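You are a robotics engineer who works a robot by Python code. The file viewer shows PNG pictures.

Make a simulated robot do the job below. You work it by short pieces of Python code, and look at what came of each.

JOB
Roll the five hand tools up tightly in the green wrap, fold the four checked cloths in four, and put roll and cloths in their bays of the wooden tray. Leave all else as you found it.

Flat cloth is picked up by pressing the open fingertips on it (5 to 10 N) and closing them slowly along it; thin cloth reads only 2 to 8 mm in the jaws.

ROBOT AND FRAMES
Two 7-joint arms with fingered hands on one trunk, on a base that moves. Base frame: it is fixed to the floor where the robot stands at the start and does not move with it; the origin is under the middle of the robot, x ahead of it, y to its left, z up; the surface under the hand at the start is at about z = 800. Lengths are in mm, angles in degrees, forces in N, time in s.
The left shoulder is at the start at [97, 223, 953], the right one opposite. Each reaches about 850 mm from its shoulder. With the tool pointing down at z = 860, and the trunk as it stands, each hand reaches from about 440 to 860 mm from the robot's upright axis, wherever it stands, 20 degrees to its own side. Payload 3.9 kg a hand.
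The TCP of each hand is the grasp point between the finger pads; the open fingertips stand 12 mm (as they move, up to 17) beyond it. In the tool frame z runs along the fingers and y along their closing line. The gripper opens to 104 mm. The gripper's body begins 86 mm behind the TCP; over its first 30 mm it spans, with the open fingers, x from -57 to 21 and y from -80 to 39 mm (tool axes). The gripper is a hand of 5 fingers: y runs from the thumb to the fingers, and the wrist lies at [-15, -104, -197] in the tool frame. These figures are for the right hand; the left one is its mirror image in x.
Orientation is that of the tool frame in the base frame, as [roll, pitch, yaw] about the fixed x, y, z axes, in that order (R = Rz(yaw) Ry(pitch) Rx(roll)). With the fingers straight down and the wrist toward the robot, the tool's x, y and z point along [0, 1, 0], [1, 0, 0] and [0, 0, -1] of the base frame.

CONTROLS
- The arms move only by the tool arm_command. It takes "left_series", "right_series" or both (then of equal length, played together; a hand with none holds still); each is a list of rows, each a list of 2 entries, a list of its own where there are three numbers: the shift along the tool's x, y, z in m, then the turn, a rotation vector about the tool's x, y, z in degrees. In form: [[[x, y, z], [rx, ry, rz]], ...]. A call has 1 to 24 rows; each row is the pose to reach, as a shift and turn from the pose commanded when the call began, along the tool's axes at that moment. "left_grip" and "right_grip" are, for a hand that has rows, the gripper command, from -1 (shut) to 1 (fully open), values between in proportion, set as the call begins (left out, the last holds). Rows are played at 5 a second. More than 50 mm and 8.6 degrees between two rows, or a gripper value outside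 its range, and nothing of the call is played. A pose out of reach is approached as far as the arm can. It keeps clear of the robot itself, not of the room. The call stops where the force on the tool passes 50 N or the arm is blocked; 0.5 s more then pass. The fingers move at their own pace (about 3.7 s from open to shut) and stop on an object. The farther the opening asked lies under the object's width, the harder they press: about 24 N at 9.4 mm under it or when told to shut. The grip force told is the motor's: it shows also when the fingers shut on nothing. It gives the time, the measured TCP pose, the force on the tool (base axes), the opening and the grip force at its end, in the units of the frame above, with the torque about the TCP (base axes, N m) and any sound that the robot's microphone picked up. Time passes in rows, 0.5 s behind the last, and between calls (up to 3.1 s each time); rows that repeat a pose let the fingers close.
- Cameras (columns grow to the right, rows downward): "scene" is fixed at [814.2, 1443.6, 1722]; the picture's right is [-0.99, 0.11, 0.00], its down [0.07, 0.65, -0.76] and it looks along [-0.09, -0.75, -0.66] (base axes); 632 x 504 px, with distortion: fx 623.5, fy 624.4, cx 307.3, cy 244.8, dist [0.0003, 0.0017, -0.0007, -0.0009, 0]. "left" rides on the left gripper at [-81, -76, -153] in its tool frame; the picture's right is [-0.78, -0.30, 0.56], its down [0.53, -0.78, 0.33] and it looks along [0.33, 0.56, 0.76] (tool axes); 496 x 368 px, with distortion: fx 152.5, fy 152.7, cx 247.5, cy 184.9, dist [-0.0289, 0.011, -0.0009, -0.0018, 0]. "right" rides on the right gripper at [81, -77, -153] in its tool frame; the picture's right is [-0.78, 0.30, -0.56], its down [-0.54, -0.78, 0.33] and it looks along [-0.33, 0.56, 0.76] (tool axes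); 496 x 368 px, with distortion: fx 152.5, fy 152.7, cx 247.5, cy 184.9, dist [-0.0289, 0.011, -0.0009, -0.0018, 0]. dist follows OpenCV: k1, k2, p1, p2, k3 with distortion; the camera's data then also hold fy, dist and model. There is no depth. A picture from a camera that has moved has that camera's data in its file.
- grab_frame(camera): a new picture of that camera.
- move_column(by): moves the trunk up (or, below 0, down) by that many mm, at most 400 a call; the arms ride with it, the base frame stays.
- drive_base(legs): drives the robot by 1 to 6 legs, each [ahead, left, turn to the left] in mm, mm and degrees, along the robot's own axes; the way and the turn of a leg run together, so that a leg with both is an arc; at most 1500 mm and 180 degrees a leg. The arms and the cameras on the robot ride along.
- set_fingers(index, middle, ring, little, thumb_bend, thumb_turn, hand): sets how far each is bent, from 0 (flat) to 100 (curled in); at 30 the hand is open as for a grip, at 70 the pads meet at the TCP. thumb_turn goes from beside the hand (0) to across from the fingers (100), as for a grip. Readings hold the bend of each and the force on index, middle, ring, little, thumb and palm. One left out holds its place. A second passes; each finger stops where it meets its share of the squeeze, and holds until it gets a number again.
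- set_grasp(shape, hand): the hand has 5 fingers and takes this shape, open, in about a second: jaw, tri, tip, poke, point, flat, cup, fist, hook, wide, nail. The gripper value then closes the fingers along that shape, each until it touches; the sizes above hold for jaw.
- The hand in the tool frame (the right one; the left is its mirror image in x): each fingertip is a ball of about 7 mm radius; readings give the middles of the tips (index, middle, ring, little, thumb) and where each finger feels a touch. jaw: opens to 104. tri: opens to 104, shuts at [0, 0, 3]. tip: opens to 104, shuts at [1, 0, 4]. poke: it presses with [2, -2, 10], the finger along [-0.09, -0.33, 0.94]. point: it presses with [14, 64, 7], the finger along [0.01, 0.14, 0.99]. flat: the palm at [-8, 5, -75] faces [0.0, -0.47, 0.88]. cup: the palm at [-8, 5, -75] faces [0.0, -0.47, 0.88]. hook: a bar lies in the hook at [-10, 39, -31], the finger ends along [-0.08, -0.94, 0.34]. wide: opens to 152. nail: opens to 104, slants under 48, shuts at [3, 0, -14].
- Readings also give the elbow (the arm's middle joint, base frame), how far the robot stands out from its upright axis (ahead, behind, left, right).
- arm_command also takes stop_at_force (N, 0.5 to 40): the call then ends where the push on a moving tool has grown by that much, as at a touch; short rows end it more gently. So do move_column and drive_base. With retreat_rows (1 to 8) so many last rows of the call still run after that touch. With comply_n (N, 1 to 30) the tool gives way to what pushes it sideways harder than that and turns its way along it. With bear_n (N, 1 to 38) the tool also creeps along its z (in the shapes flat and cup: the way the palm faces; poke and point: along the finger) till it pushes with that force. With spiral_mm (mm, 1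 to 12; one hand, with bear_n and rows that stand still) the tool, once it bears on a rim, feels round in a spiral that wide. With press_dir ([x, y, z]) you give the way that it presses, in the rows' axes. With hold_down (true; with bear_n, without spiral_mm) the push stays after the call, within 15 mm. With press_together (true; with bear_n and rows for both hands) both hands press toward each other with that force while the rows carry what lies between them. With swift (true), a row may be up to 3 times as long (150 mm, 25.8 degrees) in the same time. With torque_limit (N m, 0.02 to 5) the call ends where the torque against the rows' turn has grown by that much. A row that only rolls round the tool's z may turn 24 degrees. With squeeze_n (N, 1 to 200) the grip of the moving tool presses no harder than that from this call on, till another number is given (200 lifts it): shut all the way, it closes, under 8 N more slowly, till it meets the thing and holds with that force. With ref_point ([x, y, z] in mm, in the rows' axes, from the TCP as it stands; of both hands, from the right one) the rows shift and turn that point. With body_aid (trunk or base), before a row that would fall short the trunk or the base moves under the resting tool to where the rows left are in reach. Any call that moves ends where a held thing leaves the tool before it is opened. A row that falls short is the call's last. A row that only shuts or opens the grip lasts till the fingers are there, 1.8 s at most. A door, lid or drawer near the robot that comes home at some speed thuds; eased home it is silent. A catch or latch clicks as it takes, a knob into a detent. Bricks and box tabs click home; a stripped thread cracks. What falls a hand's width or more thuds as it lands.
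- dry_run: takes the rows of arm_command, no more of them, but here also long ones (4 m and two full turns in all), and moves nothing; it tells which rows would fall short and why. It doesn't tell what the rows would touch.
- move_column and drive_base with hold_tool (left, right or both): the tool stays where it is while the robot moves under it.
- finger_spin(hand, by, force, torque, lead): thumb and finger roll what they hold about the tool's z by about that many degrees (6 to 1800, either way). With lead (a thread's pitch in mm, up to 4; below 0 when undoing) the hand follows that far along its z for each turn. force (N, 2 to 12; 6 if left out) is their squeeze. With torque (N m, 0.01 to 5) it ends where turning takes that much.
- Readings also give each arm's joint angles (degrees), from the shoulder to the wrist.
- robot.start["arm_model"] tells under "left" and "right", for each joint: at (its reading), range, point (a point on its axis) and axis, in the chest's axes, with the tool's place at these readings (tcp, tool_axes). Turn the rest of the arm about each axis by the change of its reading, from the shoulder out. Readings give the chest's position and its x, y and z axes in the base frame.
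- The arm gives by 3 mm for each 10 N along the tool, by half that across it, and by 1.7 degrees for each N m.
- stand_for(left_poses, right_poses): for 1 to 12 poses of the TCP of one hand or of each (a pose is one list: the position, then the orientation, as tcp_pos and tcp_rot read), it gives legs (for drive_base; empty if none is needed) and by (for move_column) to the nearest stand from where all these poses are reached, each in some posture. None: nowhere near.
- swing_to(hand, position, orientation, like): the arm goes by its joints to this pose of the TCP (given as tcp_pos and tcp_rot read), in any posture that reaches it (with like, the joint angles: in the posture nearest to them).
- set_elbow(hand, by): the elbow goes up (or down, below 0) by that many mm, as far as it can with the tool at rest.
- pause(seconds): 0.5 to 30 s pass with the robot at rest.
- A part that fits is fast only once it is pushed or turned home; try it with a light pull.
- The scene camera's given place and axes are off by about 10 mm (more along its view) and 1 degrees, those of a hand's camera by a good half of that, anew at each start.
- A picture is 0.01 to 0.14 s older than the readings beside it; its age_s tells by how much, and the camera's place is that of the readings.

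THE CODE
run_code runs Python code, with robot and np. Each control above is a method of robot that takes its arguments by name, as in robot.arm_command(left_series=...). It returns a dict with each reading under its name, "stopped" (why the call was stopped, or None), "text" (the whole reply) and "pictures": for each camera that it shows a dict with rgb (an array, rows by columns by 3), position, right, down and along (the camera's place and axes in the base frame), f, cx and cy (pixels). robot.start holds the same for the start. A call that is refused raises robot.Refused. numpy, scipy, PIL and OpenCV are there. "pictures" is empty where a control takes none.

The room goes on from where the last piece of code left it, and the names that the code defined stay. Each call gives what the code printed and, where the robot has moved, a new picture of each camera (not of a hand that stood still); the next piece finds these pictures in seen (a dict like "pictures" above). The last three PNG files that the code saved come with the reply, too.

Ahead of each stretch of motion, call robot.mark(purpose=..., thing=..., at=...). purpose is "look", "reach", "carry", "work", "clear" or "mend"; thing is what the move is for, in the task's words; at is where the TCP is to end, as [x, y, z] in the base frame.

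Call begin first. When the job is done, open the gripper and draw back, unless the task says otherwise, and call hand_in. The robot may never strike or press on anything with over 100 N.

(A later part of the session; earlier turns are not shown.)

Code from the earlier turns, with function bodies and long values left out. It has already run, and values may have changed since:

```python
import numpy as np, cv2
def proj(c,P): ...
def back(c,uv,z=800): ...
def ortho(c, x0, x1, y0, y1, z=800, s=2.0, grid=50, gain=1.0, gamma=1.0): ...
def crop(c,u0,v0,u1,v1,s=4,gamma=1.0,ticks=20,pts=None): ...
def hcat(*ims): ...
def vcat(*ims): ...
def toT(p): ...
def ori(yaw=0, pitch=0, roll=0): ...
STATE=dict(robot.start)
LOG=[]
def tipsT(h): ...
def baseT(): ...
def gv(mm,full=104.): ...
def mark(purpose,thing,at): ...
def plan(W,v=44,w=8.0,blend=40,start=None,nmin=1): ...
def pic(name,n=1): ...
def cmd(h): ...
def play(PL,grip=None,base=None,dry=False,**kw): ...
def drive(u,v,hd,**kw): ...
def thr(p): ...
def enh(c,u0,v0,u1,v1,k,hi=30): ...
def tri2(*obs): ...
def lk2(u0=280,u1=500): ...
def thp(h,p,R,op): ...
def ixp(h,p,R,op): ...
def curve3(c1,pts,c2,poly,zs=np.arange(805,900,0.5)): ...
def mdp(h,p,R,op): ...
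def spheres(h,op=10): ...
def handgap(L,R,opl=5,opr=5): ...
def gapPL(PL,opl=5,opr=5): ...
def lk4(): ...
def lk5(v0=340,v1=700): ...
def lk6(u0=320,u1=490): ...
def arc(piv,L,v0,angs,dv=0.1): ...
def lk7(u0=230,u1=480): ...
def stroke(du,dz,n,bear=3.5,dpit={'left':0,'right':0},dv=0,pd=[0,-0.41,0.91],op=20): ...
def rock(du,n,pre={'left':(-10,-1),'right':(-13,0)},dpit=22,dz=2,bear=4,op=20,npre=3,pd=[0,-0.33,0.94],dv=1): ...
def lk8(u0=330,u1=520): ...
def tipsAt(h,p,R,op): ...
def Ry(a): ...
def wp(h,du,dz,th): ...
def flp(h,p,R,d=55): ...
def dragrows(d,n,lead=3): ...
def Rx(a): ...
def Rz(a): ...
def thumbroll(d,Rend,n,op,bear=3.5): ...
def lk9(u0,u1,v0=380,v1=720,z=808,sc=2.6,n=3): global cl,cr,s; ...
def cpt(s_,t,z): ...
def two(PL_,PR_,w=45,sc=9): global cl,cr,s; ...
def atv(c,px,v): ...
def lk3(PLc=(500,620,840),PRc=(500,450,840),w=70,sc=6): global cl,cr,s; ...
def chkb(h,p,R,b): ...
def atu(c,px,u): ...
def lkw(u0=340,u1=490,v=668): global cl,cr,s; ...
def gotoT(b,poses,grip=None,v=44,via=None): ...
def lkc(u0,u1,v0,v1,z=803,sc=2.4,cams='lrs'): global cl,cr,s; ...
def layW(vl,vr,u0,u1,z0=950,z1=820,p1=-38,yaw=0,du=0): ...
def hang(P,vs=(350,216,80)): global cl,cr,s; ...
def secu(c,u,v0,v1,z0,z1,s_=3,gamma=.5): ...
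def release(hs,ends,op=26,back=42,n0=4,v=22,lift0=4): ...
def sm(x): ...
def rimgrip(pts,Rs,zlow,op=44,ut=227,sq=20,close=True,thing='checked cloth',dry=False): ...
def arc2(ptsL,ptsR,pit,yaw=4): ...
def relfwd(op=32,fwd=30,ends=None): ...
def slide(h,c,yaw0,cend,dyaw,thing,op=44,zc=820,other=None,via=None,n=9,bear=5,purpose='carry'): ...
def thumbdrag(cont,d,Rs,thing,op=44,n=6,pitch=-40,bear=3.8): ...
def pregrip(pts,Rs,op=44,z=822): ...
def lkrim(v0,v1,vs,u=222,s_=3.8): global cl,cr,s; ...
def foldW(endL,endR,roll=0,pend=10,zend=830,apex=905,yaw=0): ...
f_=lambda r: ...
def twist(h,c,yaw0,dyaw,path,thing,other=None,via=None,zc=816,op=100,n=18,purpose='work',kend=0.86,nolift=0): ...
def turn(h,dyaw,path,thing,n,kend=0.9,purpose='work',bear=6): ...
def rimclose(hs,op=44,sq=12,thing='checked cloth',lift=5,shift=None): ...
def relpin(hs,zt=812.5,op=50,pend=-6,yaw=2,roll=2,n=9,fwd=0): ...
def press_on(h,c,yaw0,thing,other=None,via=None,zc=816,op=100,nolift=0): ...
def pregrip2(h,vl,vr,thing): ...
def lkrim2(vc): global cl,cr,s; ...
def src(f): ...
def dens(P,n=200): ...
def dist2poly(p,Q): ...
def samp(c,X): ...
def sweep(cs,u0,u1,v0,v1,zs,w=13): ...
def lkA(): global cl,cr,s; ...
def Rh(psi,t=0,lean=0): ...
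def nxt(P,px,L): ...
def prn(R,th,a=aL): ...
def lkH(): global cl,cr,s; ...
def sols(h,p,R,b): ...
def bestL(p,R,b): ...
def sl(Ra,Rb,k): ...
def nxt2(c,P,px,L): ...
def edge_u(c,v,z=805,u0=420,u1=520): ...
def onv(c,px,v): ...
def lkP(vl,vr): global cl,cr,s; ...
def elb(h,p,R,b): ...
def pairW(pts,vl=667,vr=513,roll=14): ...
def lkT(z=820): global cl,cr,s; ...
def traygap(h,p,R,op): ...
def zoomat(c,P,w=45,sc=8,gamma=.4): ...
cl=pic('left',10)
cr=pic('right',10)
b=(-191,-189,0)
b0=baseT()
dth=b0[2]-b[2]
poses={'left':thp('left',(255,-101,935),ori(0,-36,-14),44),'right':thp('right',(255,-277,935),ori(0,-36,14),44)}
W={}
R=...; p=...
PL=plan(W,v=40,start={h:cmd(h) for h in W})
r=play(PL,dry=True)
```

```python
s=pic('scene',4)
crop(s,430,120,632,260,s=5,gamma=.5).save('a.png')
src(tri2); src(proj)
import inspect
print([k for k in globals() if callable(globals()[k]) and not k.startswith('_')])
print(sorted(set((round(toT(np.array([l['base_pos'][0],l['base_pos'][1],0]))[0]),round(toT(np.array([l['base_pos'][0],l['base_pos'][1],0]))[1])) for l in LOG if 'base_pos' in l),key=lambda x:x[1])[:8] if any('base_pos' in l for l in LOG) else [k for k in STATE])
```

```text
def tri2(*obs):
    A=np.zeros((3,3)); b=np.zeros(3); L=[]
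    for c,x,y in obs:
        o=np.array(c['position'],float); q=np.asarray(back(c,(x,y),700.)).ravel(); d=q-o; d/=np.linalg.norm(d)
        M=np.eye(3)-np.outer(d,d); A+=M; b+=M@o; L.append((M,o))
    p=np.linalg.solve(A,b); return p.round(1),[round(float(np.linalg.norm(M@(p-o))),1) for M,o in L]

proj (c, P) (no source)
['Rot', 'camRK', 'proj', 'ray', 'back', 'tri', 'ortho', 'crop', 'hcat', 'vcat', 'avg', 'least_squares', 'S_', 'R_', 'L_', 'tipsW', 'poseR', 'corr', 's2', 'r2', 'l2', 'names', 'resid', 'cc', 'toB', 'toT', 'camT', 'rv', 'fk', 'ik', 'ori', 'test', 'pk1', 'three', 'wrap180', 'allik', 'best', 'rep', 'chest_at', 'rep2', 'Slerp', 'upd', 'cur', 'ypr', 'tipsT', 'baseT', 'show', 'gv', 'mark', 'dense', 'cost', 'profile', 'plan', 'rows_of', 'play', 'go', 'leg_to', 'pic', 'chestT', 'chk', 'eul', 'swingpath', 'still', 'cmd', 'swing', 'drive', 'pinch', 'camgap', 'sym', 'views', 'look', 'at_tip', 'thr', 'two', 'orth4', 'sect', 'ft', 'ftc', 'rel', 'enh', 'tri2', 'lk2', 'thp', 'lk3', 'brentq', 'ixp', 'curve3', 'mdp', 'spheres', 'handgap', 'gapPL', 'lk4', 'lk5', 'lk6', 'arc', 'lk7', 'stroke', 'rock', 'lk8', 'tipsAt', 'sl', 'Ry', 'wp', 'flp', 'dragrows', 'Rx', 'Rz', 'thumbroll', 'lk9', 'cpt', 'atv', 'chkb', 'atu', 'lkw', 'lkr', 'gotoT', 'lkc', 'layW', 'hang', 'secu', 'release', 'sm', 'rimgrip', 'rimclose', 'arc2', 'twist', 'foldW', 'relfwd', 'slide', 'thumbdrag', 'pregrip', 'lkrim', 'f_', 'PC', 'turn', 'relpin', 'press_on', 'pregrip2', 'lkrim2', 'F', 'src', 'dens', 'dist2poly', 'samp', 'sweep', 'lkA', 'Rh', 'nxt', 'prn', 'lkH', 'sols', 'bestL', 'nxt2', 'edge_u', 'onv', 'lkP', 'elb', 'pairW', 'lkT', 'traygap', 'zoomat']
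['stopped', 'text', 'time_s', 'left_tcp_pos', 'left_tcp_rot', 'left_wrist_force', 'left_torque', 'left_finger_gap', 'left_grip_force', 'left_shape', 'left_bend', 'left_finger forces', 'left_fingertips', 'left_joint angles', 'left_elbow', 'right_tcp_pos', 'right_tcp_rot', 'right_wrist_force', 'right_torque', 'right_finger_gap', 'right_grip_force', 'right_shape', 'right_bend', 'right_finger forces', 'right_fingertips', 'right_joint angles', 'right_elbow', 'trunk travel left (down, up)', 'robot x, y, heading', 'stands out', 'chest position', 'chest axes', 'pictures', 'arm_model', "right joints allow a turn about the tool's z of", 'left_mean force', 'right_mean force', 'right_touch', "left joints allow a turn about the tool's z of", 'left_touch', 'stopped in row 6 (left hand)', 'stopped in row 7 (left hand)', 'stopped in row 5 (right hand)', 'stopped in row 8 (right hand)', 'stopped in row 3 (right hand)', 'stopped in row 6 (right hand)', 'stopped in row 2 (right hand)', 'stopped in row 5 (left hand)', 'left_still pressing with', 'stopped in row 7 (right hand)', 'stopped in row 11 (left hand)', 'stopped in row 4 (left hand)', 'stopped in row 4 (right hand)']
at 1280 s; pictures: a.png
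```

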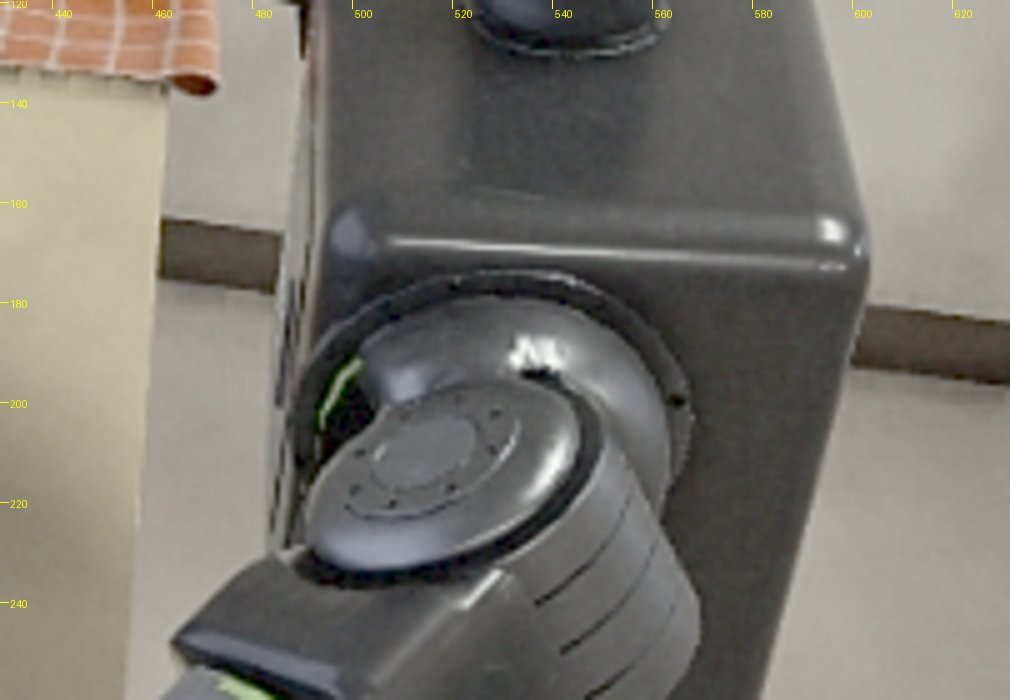

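```python
w1=np.asarray(back(s,(470,176),0.)).ravel(); w2=np.asarray(back(s,(620,195),0.)).ravel(); print(w1,w2, STATE['stands out'])
xs=[toT(np.array([l['robot x, y, heading'][0],l['robot x, y, heading'][1],0]))[:2].round() for l in LOG if 'robot x, y, heading' in l]
print(min(xs,key=lambda x:x[1]), min(toT(l['right_elbow'])[1] for l in LOG if 'right_elbow' in l))
if max(w1[1],w2[1])<-800:
    mark('reach','orange and blue checked cloths',(278,-101,956))
    drive(*b)
    lkP(-98,-280)
```

```text
[  115.6 -1069.9     0. ] [ -587.6 -1066.9     0. ] [510.0, 400.0, 520.0, 520.0]
[-200. -128.] -612.4978581920286
left T [ 284.9 -116.9  955.2] ypr [  0.8 -35.8 -13.9] F [-0.3 -0.2  0.5] gap 42.7 gf 0.1 ff [0.0, 0.1, 0.0, 0.0, 0.0, 0.0] q [ 60.  46. -71. 139.  -2. -79.  85.]
right T [ 288.3 -295.8  955.9] ypr [  1.4 -35.9  13.6] F [-1.4 -0.2 -2.2] gap 42.3 gf 0.0 ff [0.0, 0.0, 0.0, 0.2, 0.0, 0.0] q [ 80.  48. -93. 139.  -1. -80. 100.]
base [-180.8 -215.7    1.4]
at 1285 s; pictures: scene, right, left, a.png
```

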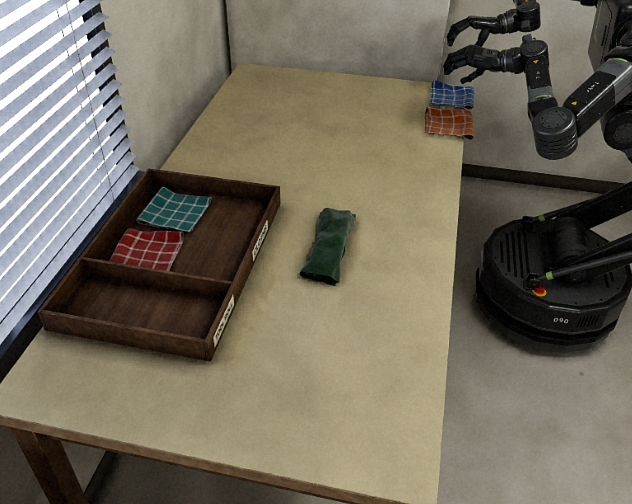

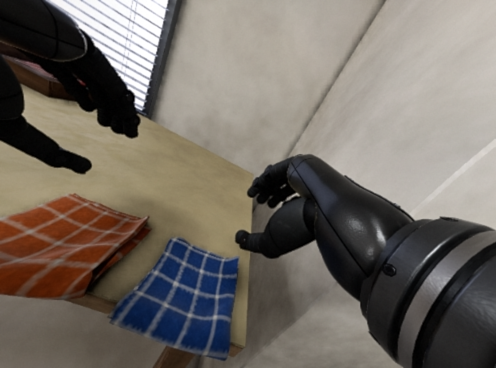

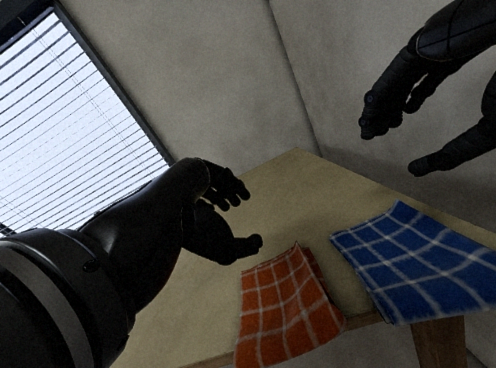

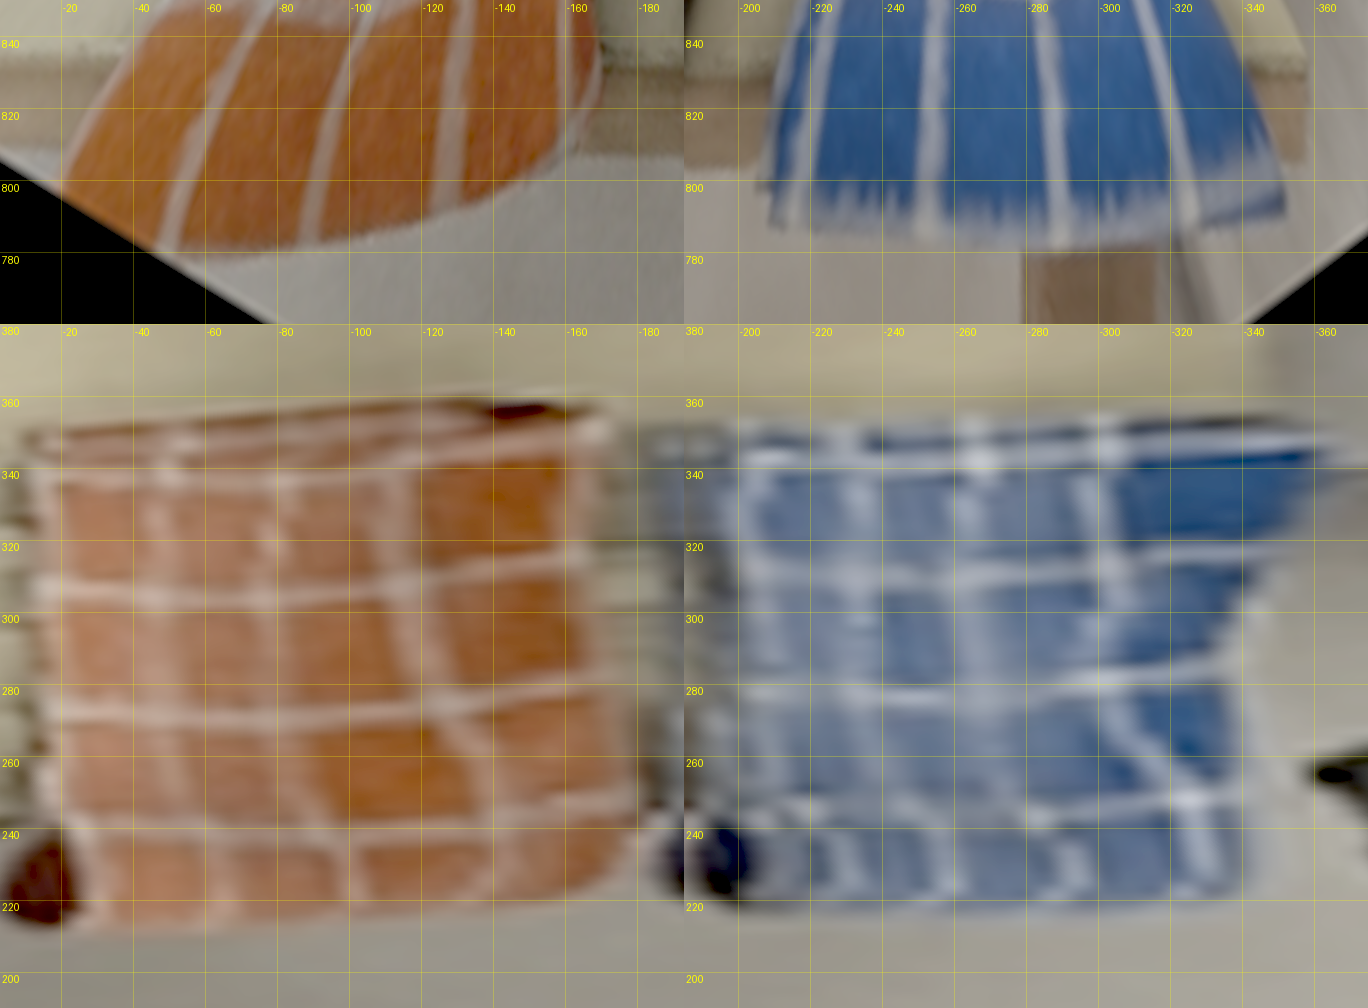

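```python
vcat(ortho(cl,190,380,-380,0,z=812,s=3.2,gamma=.45,grid=20),ortho(cr,190,380,-380,0,z=812,s=3.2,gamma=.5,grid=20)).save('a.png')
RpL=ori(0,-52,-14); RpR=ori(0,-52,14)
W={'left':[thp('left',(205,-98,870),RpL,44),thp('left',(196,-98,826),RpL,44)],'right':[thp('right',(205,-277,870),RpR,44),thp('right',(196,-277,826),RpR,44)]}
PL=plan(W,v=36,blend=25,start={h:cmd(h) for h in W}); print(gapPL(PL,44,44)); r=play(PL,dry=True)
W2={h:W[h]+[thp(h,(199,v,786),R,44),thp(h,(228,v,784),R,44)] for h,v,R in (('left',-98,RpL),('right',-277,RpR))}
PL2=plan(W2,v=36,blend=8,start={h:cmd(h) for h in W}); r=play(PL2,dry=True)
```

```text
(np.float64(51.7), 34, 34)
dry 6 every row is in reach
left fingertips at the last pose, as now bent (base frame): [[188.0, -171.0, 873.0], [196.0, -156.0, 870.0], [202.0, -141.0, 871.0], [203.0, -122.0, 877.0], [156.0, -154.0, 826.0]]
right fingertips at the last pose, as now bent (base frame): [[136.0, -331.0, 873.0], [134.0, -348.0, 870.0], [130.0, -365.0, 871.0], [119.0, -379.0, 877.0], [100.0, -326.0, 826.0]]
dry 8 every row is in reach
left fingertips at the last pose, as now bent (base frame): [[219.0, -181.0, 831.0], [227.0, -166.0, 828.0], [233.0, -151.0, 829.0], [234.0, -132.0, 835.0], [186.0, -164.0, 784.0]]
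right fingertips at the last pose, as now bent (base frame): [[167.0, -341.0, 831.0], [165.0, -358.0, 828.0], [160.0, -375.0, 829.0], [150.0, -389.0, 835.0], [131.0, -336.0, 784.0]]
at 1285 s; pictures: scene, a.png
```

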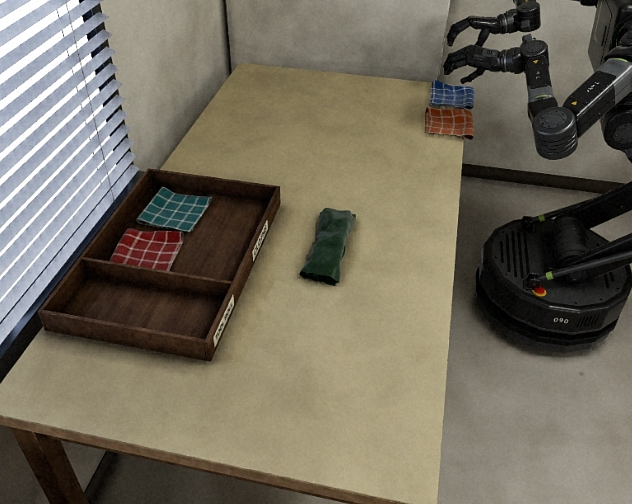

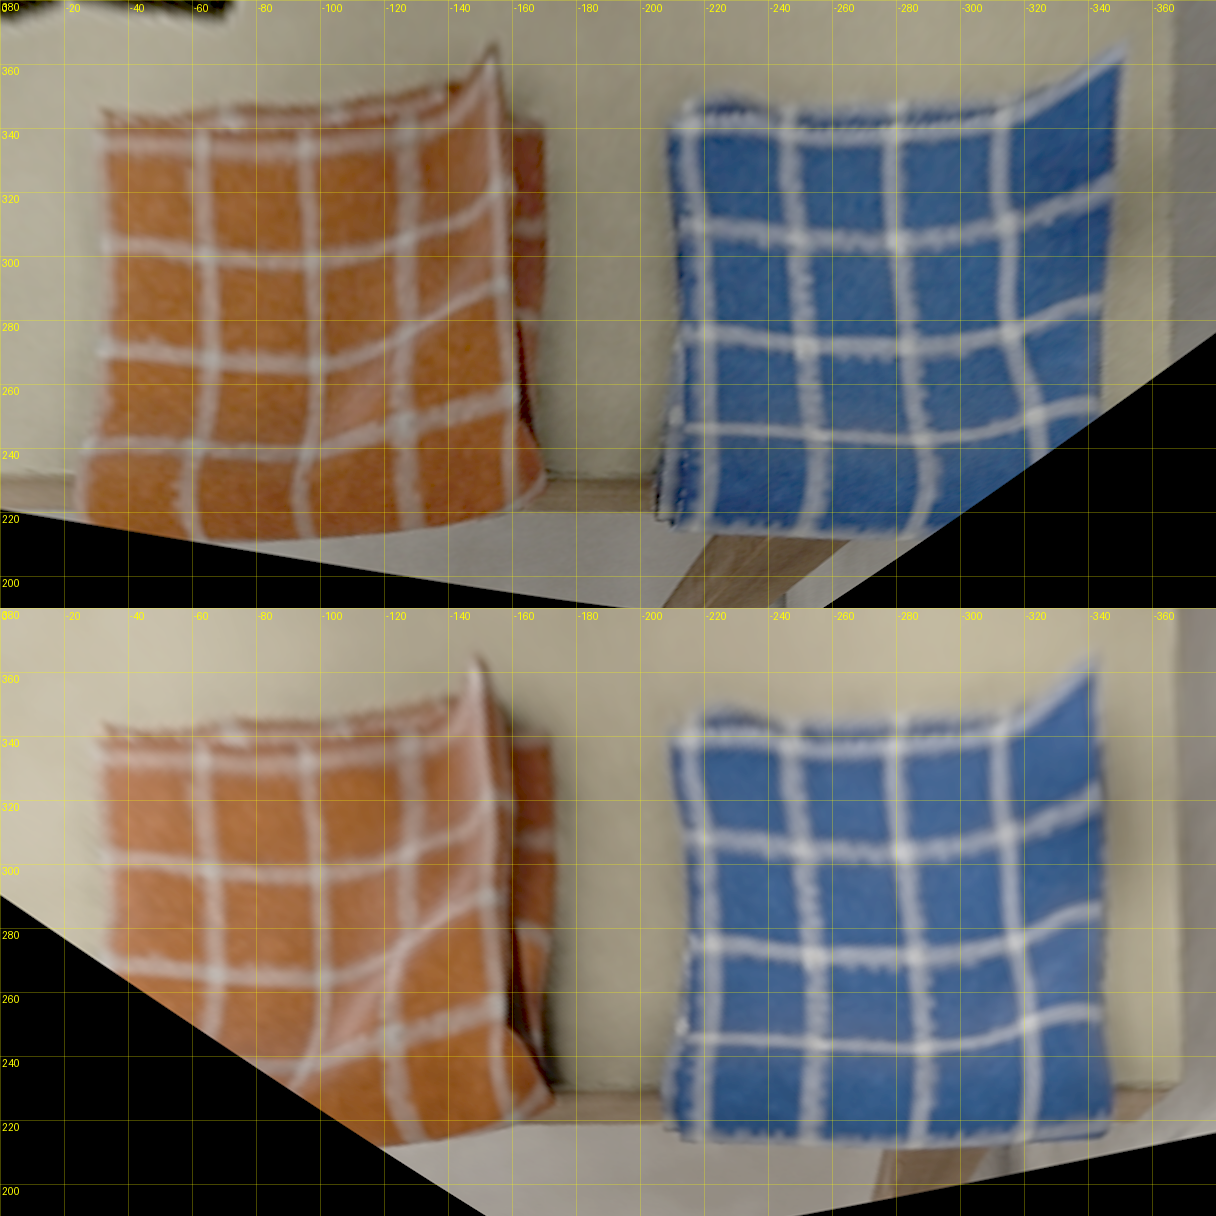

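```python
W={'left':[thp('left',(203,-100,872),RpL,44),thp('left',(196,-100,826),RpL,44)],'right':[thp('right',(203,-275,872),RpR,44),thp('right',(196,-275,826),RpR,44)]}
PL=plan(W,v=34,blend=25,start={h:cmd(h) for h in W}); print(gapPL(PL,44,44))
mark('reach','orange and blue checked cloths',PL['left'][-1][0])
play(PL)
for h in W: print(tipsT(h)[[0,4]])
lkP(-98,-278)
```

```text
(np.float64(49.3), 34, 34)
left T [212.5 -99.9 852. ] ypr [ -0.1 -51.9 -13.9] F [-0.2 -0.6  1. ] gap 42.7 gf 0.1 ff [0.0, 0.0, 0.0, 0.0, 0.0, 0.1] q [ 34.  52. -86. 134. -59. -71. 105.]
right T [ 212.6 -277.8  851.8] ypr [  0.2 -52.1  13.8] F [-1.8 -0.4 -2.4] gap 42.3 gf 0.1 ff [0.0, 0.0, 0.0, 0.1, 0.0, 0.1] q [  58.   39. -113.  132.  -53.  -95.  109.]
[[ 232.5 -106.4  873.6]
 [ 195.9 -101.   826.4]]
[[ 232.1 -270.1  872.7]
 [ 195.8 -278.2  825.9]]
at 1288 s; pictures: scene, right, left, a.png
```

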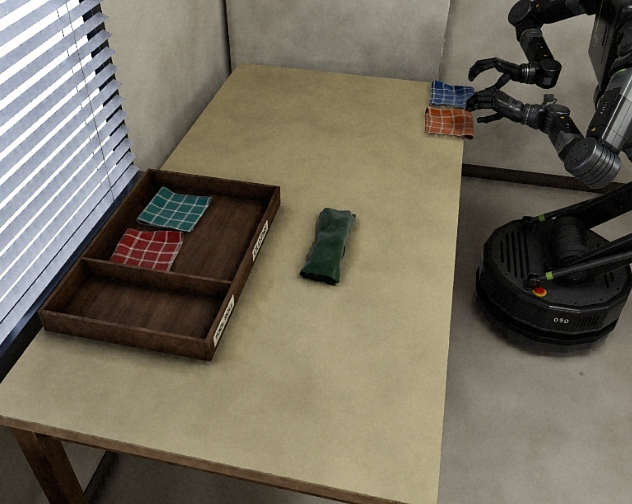

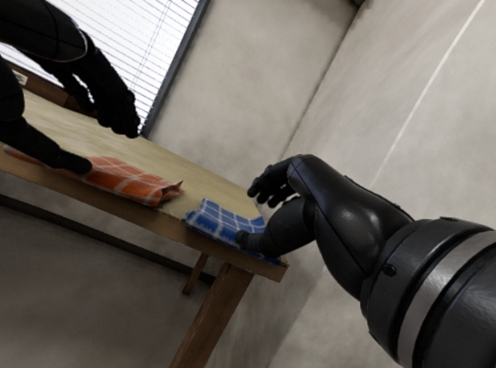

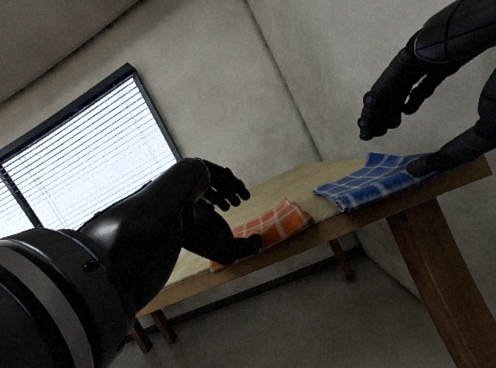

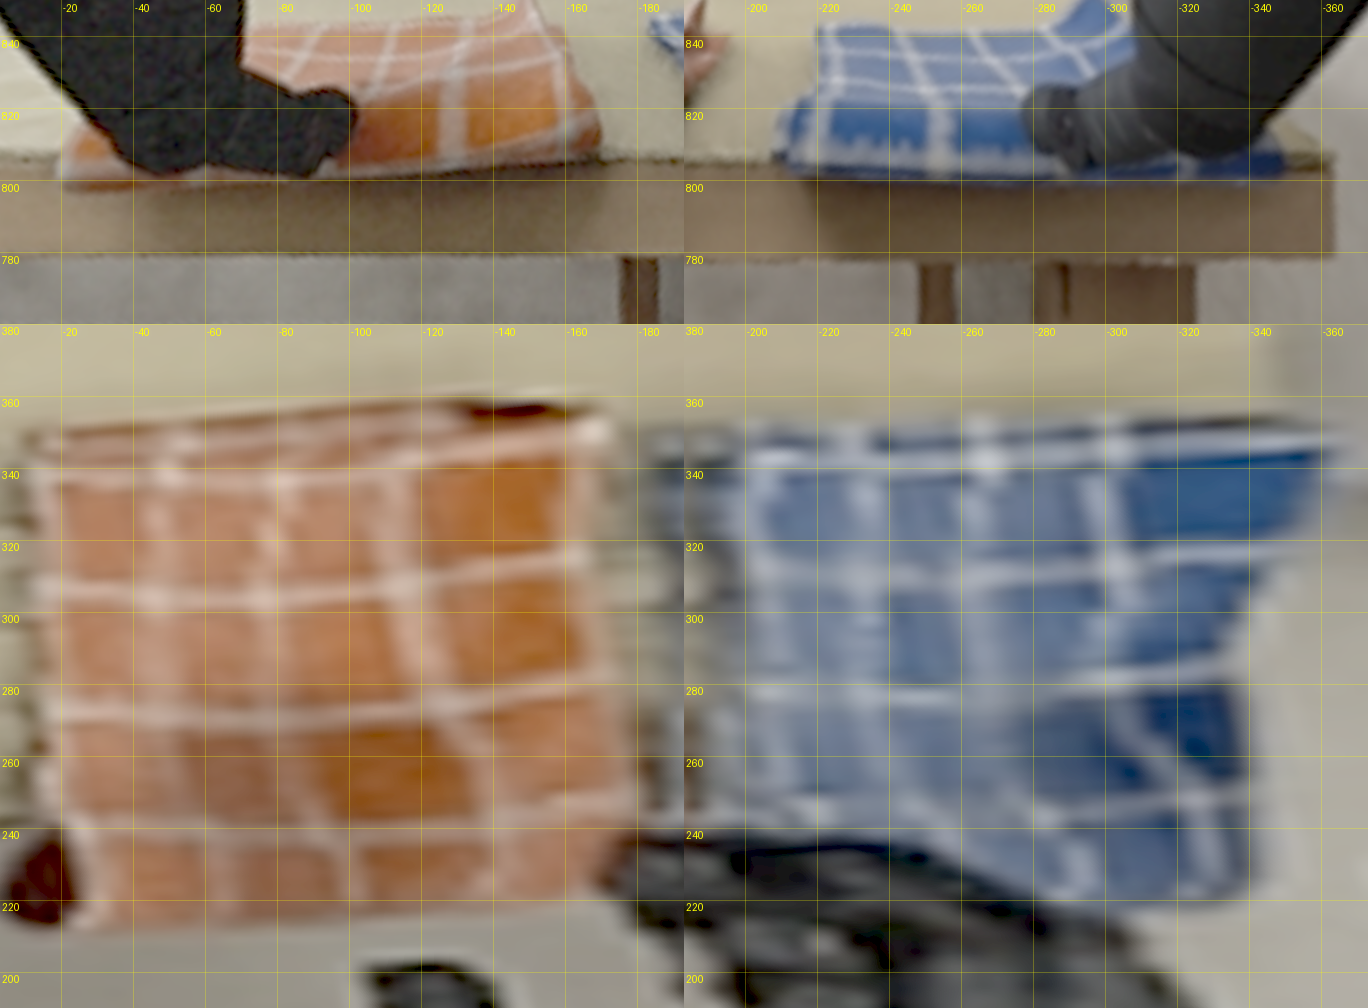

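```python
ok=rimgrip({'left':-100,'right':-275},{'left':RpL,'right':RpR},{'left':784,'right':784},close=False,ut=228,thing='orange and blue checked cloths')
print(ok)
lkP(-98,-278)
hcat(zoomat(cl,(228,-100,810),w=55,sc=6),zoomat(cr,(228,-278,810),w=55,sc=6)).save('b.png')
```

```text
(np.float64(49.3), 34, 34)
dry 7 every row is in reach
left fingertips at the last pose, as now bent (base frame): [[217.0, -183.0, 850.0], [225.0, -168.0, 847.0], [231.0, -152.0, 848.0], [232.0, -133.0, 854.0], [185.0, -166.0, 803.0]]
right fingertips at the last pose, as now bent (base frame): [[166.0, -339.0, 850.0], [164.0, -355.0, 847.0], [160.0, -372.0, 848.0], [150.0, -386.0, 855.0], [130.0, -333.0, 803.0]]
left T [243.8 -99.9 828.4] ypr [ -0.2 -51.9 -13.9] F [-0.6 -0.3  0.8] gap 43.8 gf 0.1 ff [0.0, 0.0, 0.0, 0.1, 0.5, 0.0] q [ 36.  50. -85. 126. -59. -67. 109.]
right T [ 243.6 -277.6  828.4] ypr [  0.2 -52.1  13.8] F [-2.  -0.2 -2.6] gap 43.4 gf 0.0 ff [0.0, 0.1, 0.0, 0.1, 0.1, 0.0] q [  59.   39. -112.  125.  -51.  -90.  114.]
[[ 263.8 -106.5  850. ]
 [ 227.2 -101.   802.8]]
[[ 263.2 -269.9  849.3]
 [ 226.9 -278.   802.5]]
True
at 1290 s; pictures: scene, right, left, a.png, b.png
```

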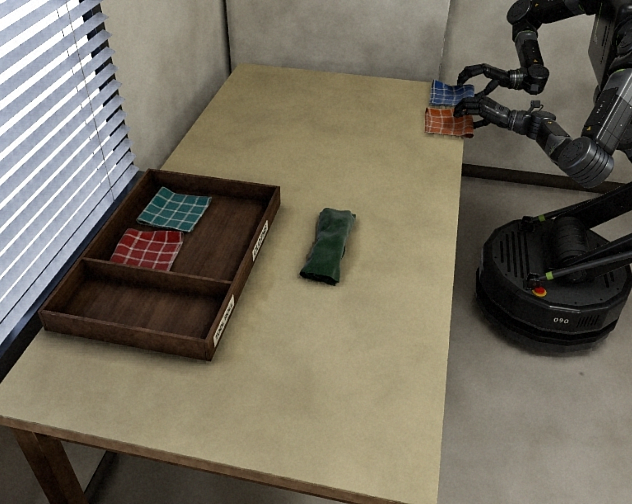

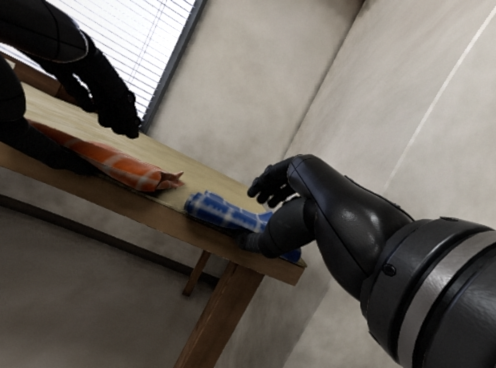

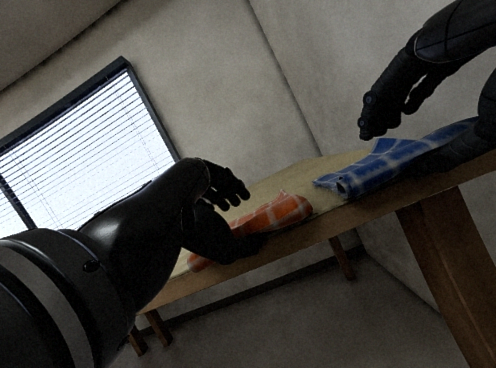

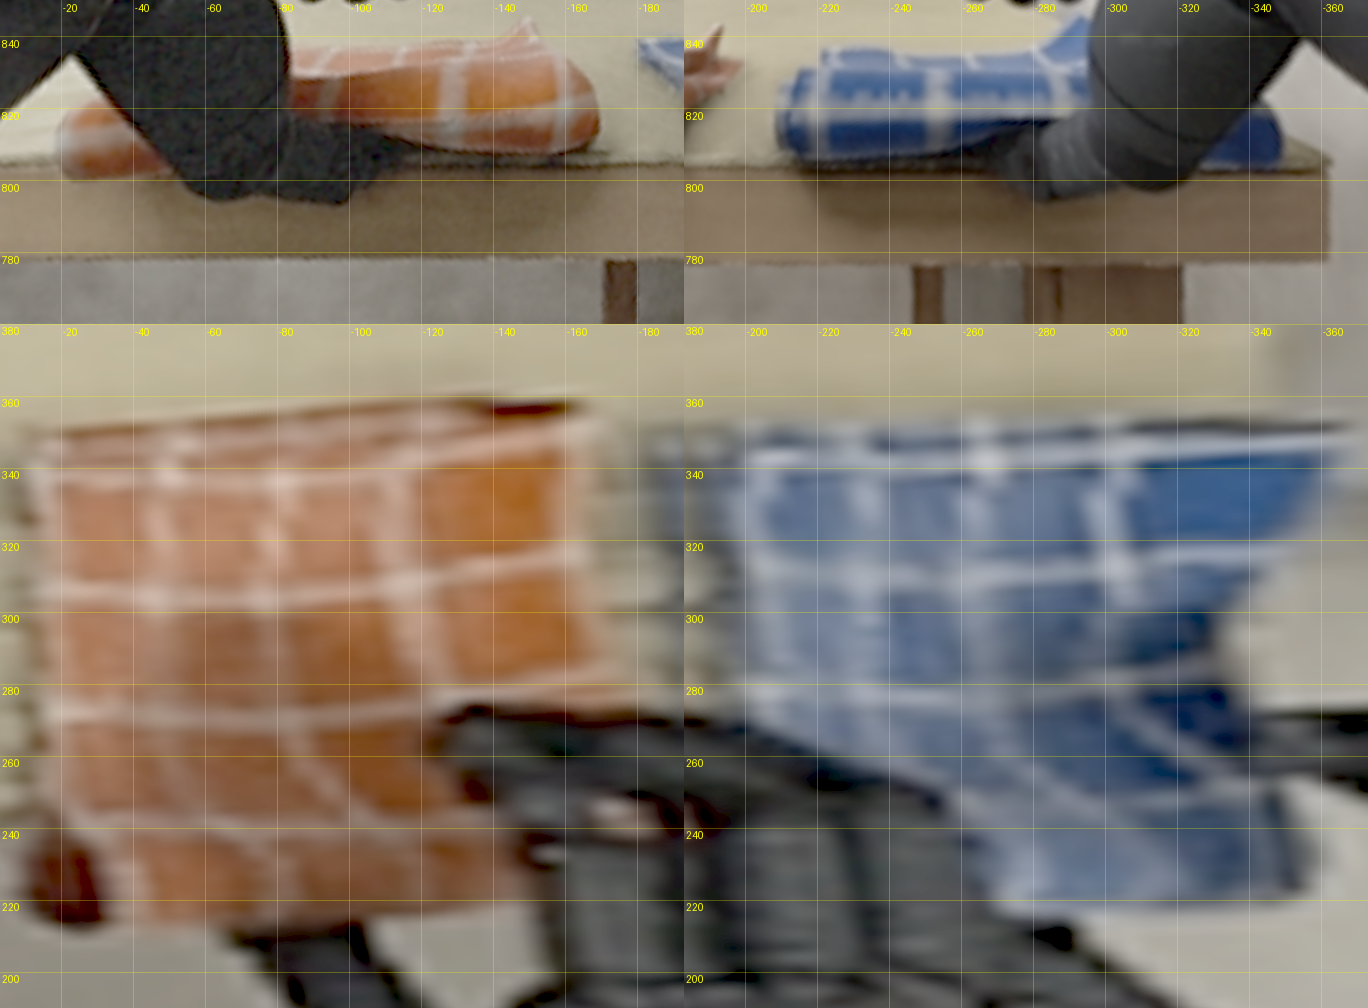

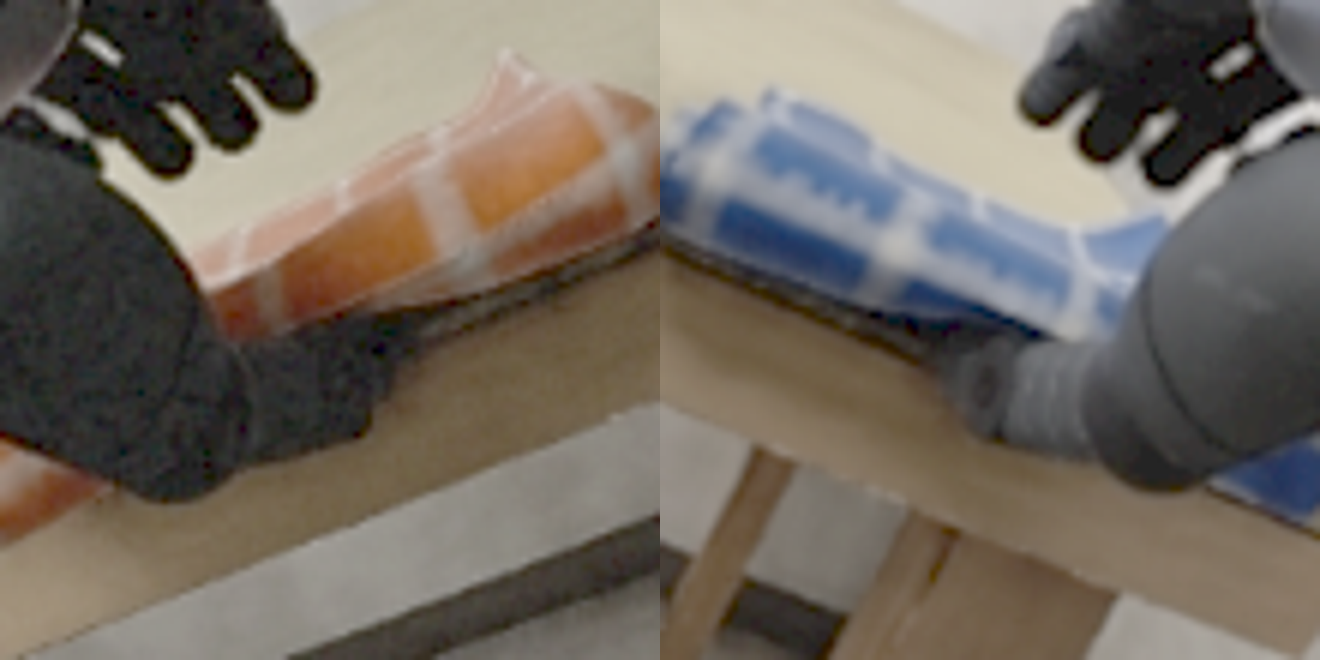

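```python
rimclose(['left','right'],44,14,'orange and blue checked cloths',lift=5,shift={'left':(1,0,0),'right':(1,0,0)})
lkP(-98,-278)
hcat(zoomat(cl,(228,-100,815),w=55,sc=6),zoomat(cr,(228,-278,815),w=55,sc=6)).save('b.png')
```

```text
left T [231.4 -99.6 817.4] ypr [ -0.1 -52.  -13.9] F [-0.2 -0.4  1.5] gap 1.0 gf 13.9 ff [0.0, 0.0, 0.0, 0.0, 0.0, 0.0] q [ 34.  50. -86. 126. -62. -68. 110.]
right T [ 231.2 -277.2  816.7] ypr [  0.2 -52.1  13.8] F [-1.5 -0.1 -1.1] gap 0.0 gf 14.2 ff [0.0, 0.0, 0.1, 0.1, 0.0, 0.1] q [  56.   38. -113.  124.  -54.  -91.  114.]
[[ 232.7 -105.7  816.1]
 [ 235.5  -90.4  814.1]
 [ 237.3  -73.7  812.9]
 [ 222.7 -101.5  804.5]]
[[ 231.5 -269.5  815.3]
 [ 238.3 -287.2  814.6]
 [ 236.7 -304.3  812.6]
 [ 224.5 -275.7  802.8]]
at 1293 s; pictures: scene, right, left, a.png, b.png
```

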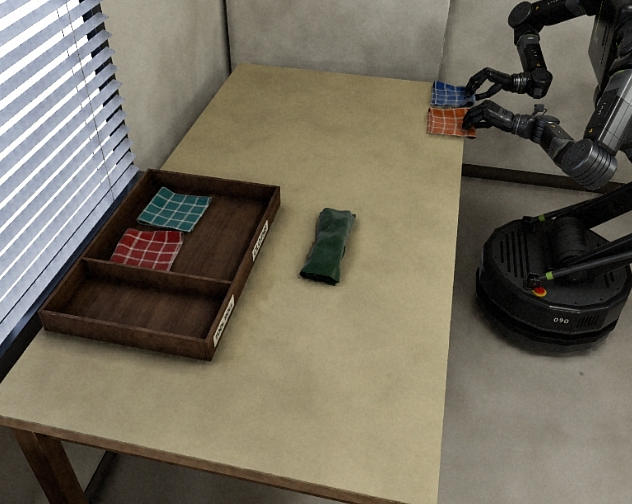

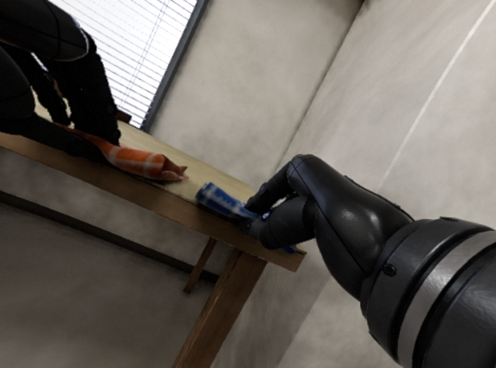

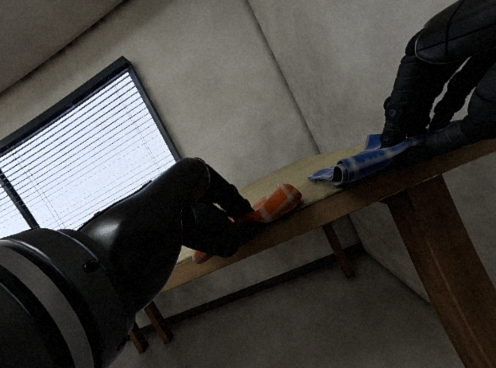

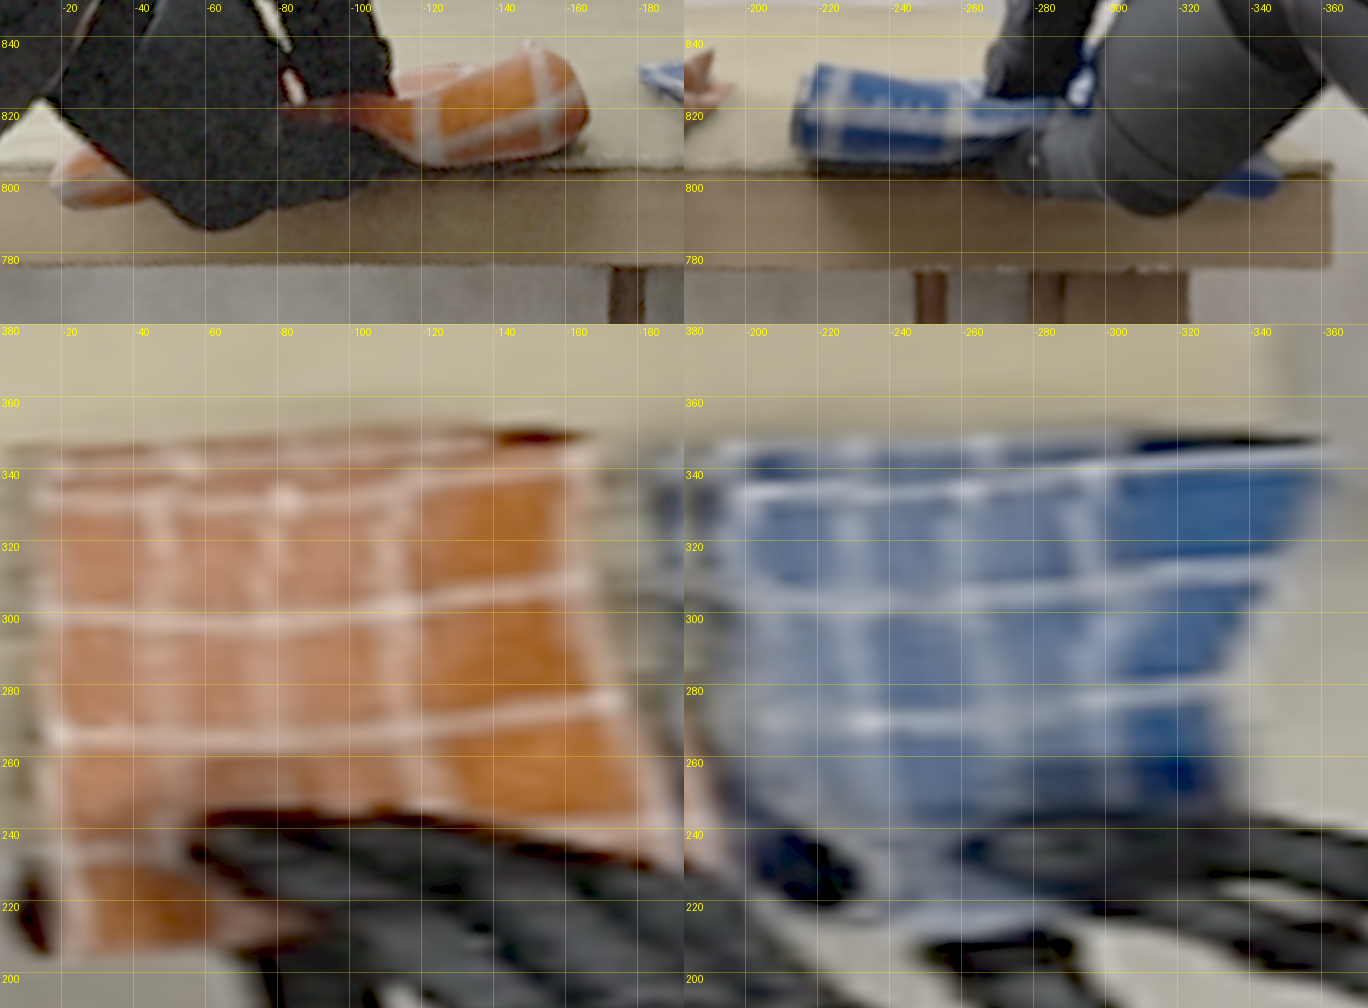

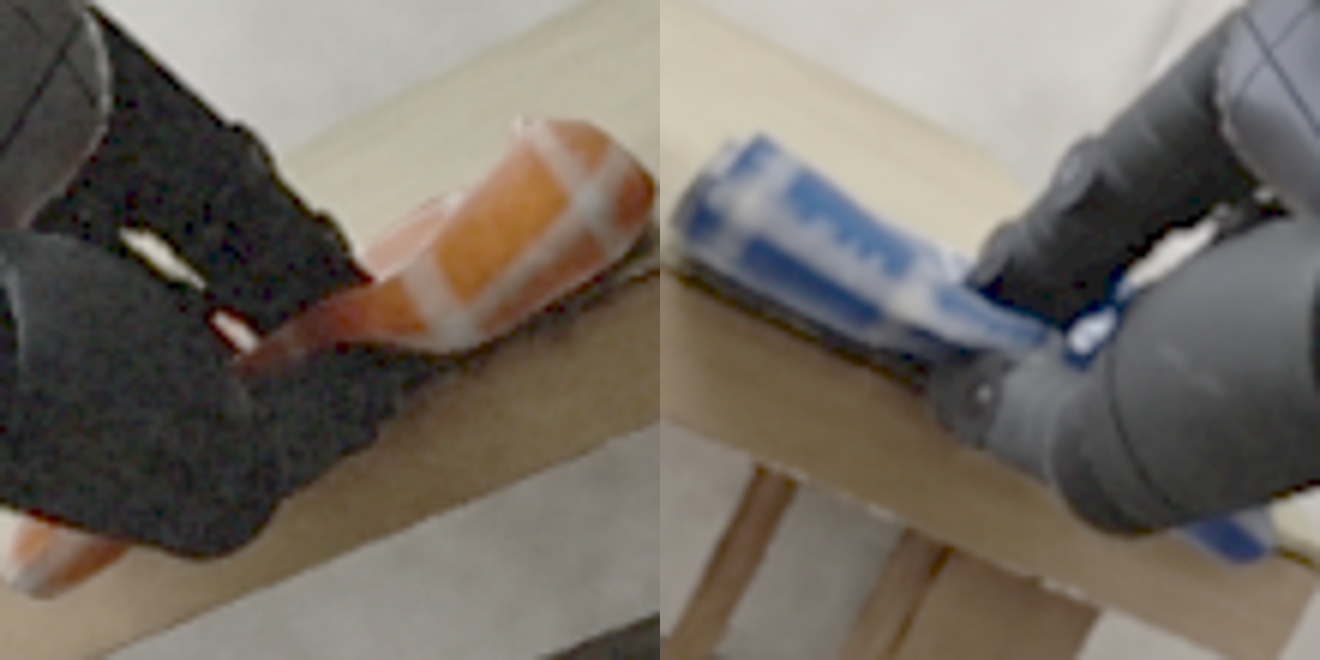

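```python
for l in LOG[-32:]:
    if 'left_finger_gap' in l and 'time_s' in l: print(round(l['time_s']),l.get('left_finger_gap'),l.get('right_finger_gap'),l.get('left_grip_force'),l.get('right_grip_force'),l.get('left_finger forces'),toT(l['left_tcp_pos']).round(),toT(l['right_tcp_pos']).round())
```

```text
1204 94.1 49.3 0.0 0.0 [0.0, 0.1, 0.0, 0.1, 0.0, 0.0] [400. 166. 814.] [390. -91. 911.]
1208 94.8 49.3 1.7 0.1 [0.0, 0.1, 0.1, 0.0, 0.0, 0.1] [343. 157. 813.] [390. -91. 911.]
1210 94.5 49.7 0.1 0.1 [0.1, 0.0, 0.1, 0.1, 0.0, 0.0] [335. 161. 842.] [360. -74. 905.]
1214 43.8 43.8 0.1 0.1 [0.1, 0.0, 0.1, 0.0, 0.0, 0.0] [214. 209. 858.] [215. 106. 862.]
1216 43.8 43.8 0.2 0.1 [0.1, 0.1, 0.0, 0.1, 0.1, 0.1] [242. 206. 828.] [242. 102. 828.]
1218 0.0 0.0 13.3 13.7 [0.0, 0.0, 0.0, 0.0, 0.0, 0.0] [223. 207. 817.] [226. 102. 816.]
1223 0.0 0.0 14.6 14.2 [0.1, 0.0, 0.0, 0.0, 0.0, 0.0] [452. 213. 831.] [450. 107. 830.]
1225 44.4 45.5 0.1 0.1 [0.0, 0.0, 0.0, 0.0, 0.1, 0.0] [484. 213. 829.] [483. 108. 830.]
1228 44.4 45.5 0.0 0.0 [0.0, 0.0, 0.0, 0.1, 0.1, 0.0] [399. 430. 906.] [435. 167. 831.]
1230 44.4 45.8 0.0 0.1 [0.0, 0.1, 0.1, 0.1, 0.0, 0.1] [399. 430. 906.] [435. 167. 815.]
1232 44.4 46.2 0.0 0.0 [0.1, 0.1, 0.0, 0.1, 0.1, 0.1] [399. 430. 906.] [297. 171. 815.]
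1235 44.4 45.8 0.1 0.1 [0.1, 0.0, 0.1, 0.0, 0.1, 0.0] [213. 452. 850.] [211. 167. 849.]
1237 44.8 44.1 0.0 0.0 [0.0, 0.1, 0.1, 0.1, 0.1, 0.0] [243. 454. 828.] [243. 167. 828.]
1239 0.0 0.0 12.1 14.3 [0.0, 0.1, 0.0, 0.0, 0.0, 0.0] [231. 452. 817.] [231. 167. 817.]
1244 0.0 0.0 13.8 13.8 [0.0, 0.0, 0.0, 0.0, 0.0, 0.0] [ 449.  253. 1011.] [ 449.   52. 1010.]
1247 0.0 0.0 14.0 14.2 [0.0, 0.1, 0.0, 0.0, 0.1, 0.0] [ 304.  229. 1009.] [ 304.   74. 1008.]
1250 0.0 0.0 13.8 13.7 [0.1, 0.0, 0.1, 0.0, 0.0, 0.1] [ 304.  229. 1009.] [ 304.   74. 1008.]
1253 0.0 0.0 14.1 13.7 [0.1, 0.0, 0.0, 0.1, 0.0, 0.1] [ 614.  669. 1008.] [ 613.  514. 1008.]
1258 0.0 0.0 14.0 14.0 [0.1, 0.0, 0.0, 0.0, 0.1, 0.0] [755. 666. 873.] [755. 512. 874.]
1261 0.0 0.0 13.7 14.3 [0.0, 0.0, 0.1, 0.1, 0.1, 0.0] [842. 668. 840.] [843. 508. 840.]
1264 44.8 44.8 0.1 0.1 [0.0, 0.0, 0.1, 0.0, 0.0, 0.0] [879. 667. 835.] [879. 507. 835.]
1266 22.8 23.1 0.1 0.0 [0.0, 0.0, 0.0, 0.0, 0.0, 0.0] [830. 667. 841.] [830. 512. 841.]
1268 24.1 24.8 0.0 0.0 [0.1, 0.1, 0.1, 0.0, 0.0, 0.0] [830. 667. 831.] [830. 512. 831.]
1270 24.8 24.1 0.0 0.1 [0.0, 0.0, 0.0, 0.0, 0.1, 0.1] [937. 667. 831.] [937. 516. 830.]
1274 22.0 24.1 0.0 0.2 [0.1, 0.1, 0.0, 0.1, 0.0, 0.0] [882. 625. 833.] [810. 440. 926.]
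1275 23.1 24.1 0.0 0.0 [0.0, 0.0, 0.0, 0.0, 0.1, 0.1] [882. 601. 834.] [810. 440. 926.]
1278 23.4 24.1 0.1 0.2 [0.0, 0.0, 0.0, 0.1, 0.0, 0.1] [884. 653. 870.] [810. 440. 926.]
1280 42.7 42.3 0.2 0.1 [0.0, 0.1, 0.0, 0.0, 0.0, 0.1] [588. 683. 956.] [587. 504. 956.]
1285 42.7 42.3 0.1 0.0 [0.0, 0.1, 0.0, 0.0, 0.0, 0.0] [ 285. -117.  955.] [ 288. -296.  956.]
1288 42.7 42.3 0.1 0.1 [0.0, 0.0, 0.0, 0.0, 0.0, 0.1] [ 212. -100.  852.] [ 213. -278.  852.]
1290 43.8 43.4 0.1 0.0 [0.0, 0.0, 0.0, 0.1, 0.5, 0.0] [ 244. -100.  828.] [ 244. -278.  828.]
1292 1.0 0.0 13.9 14.2 [0.0, 0.0, 0.0, 0.0, 0.0, 0.0] [ 231. -100.  817.] [ 231. -277.  817.]
at 1293 s; pictures: none, as the robot has not moved
```

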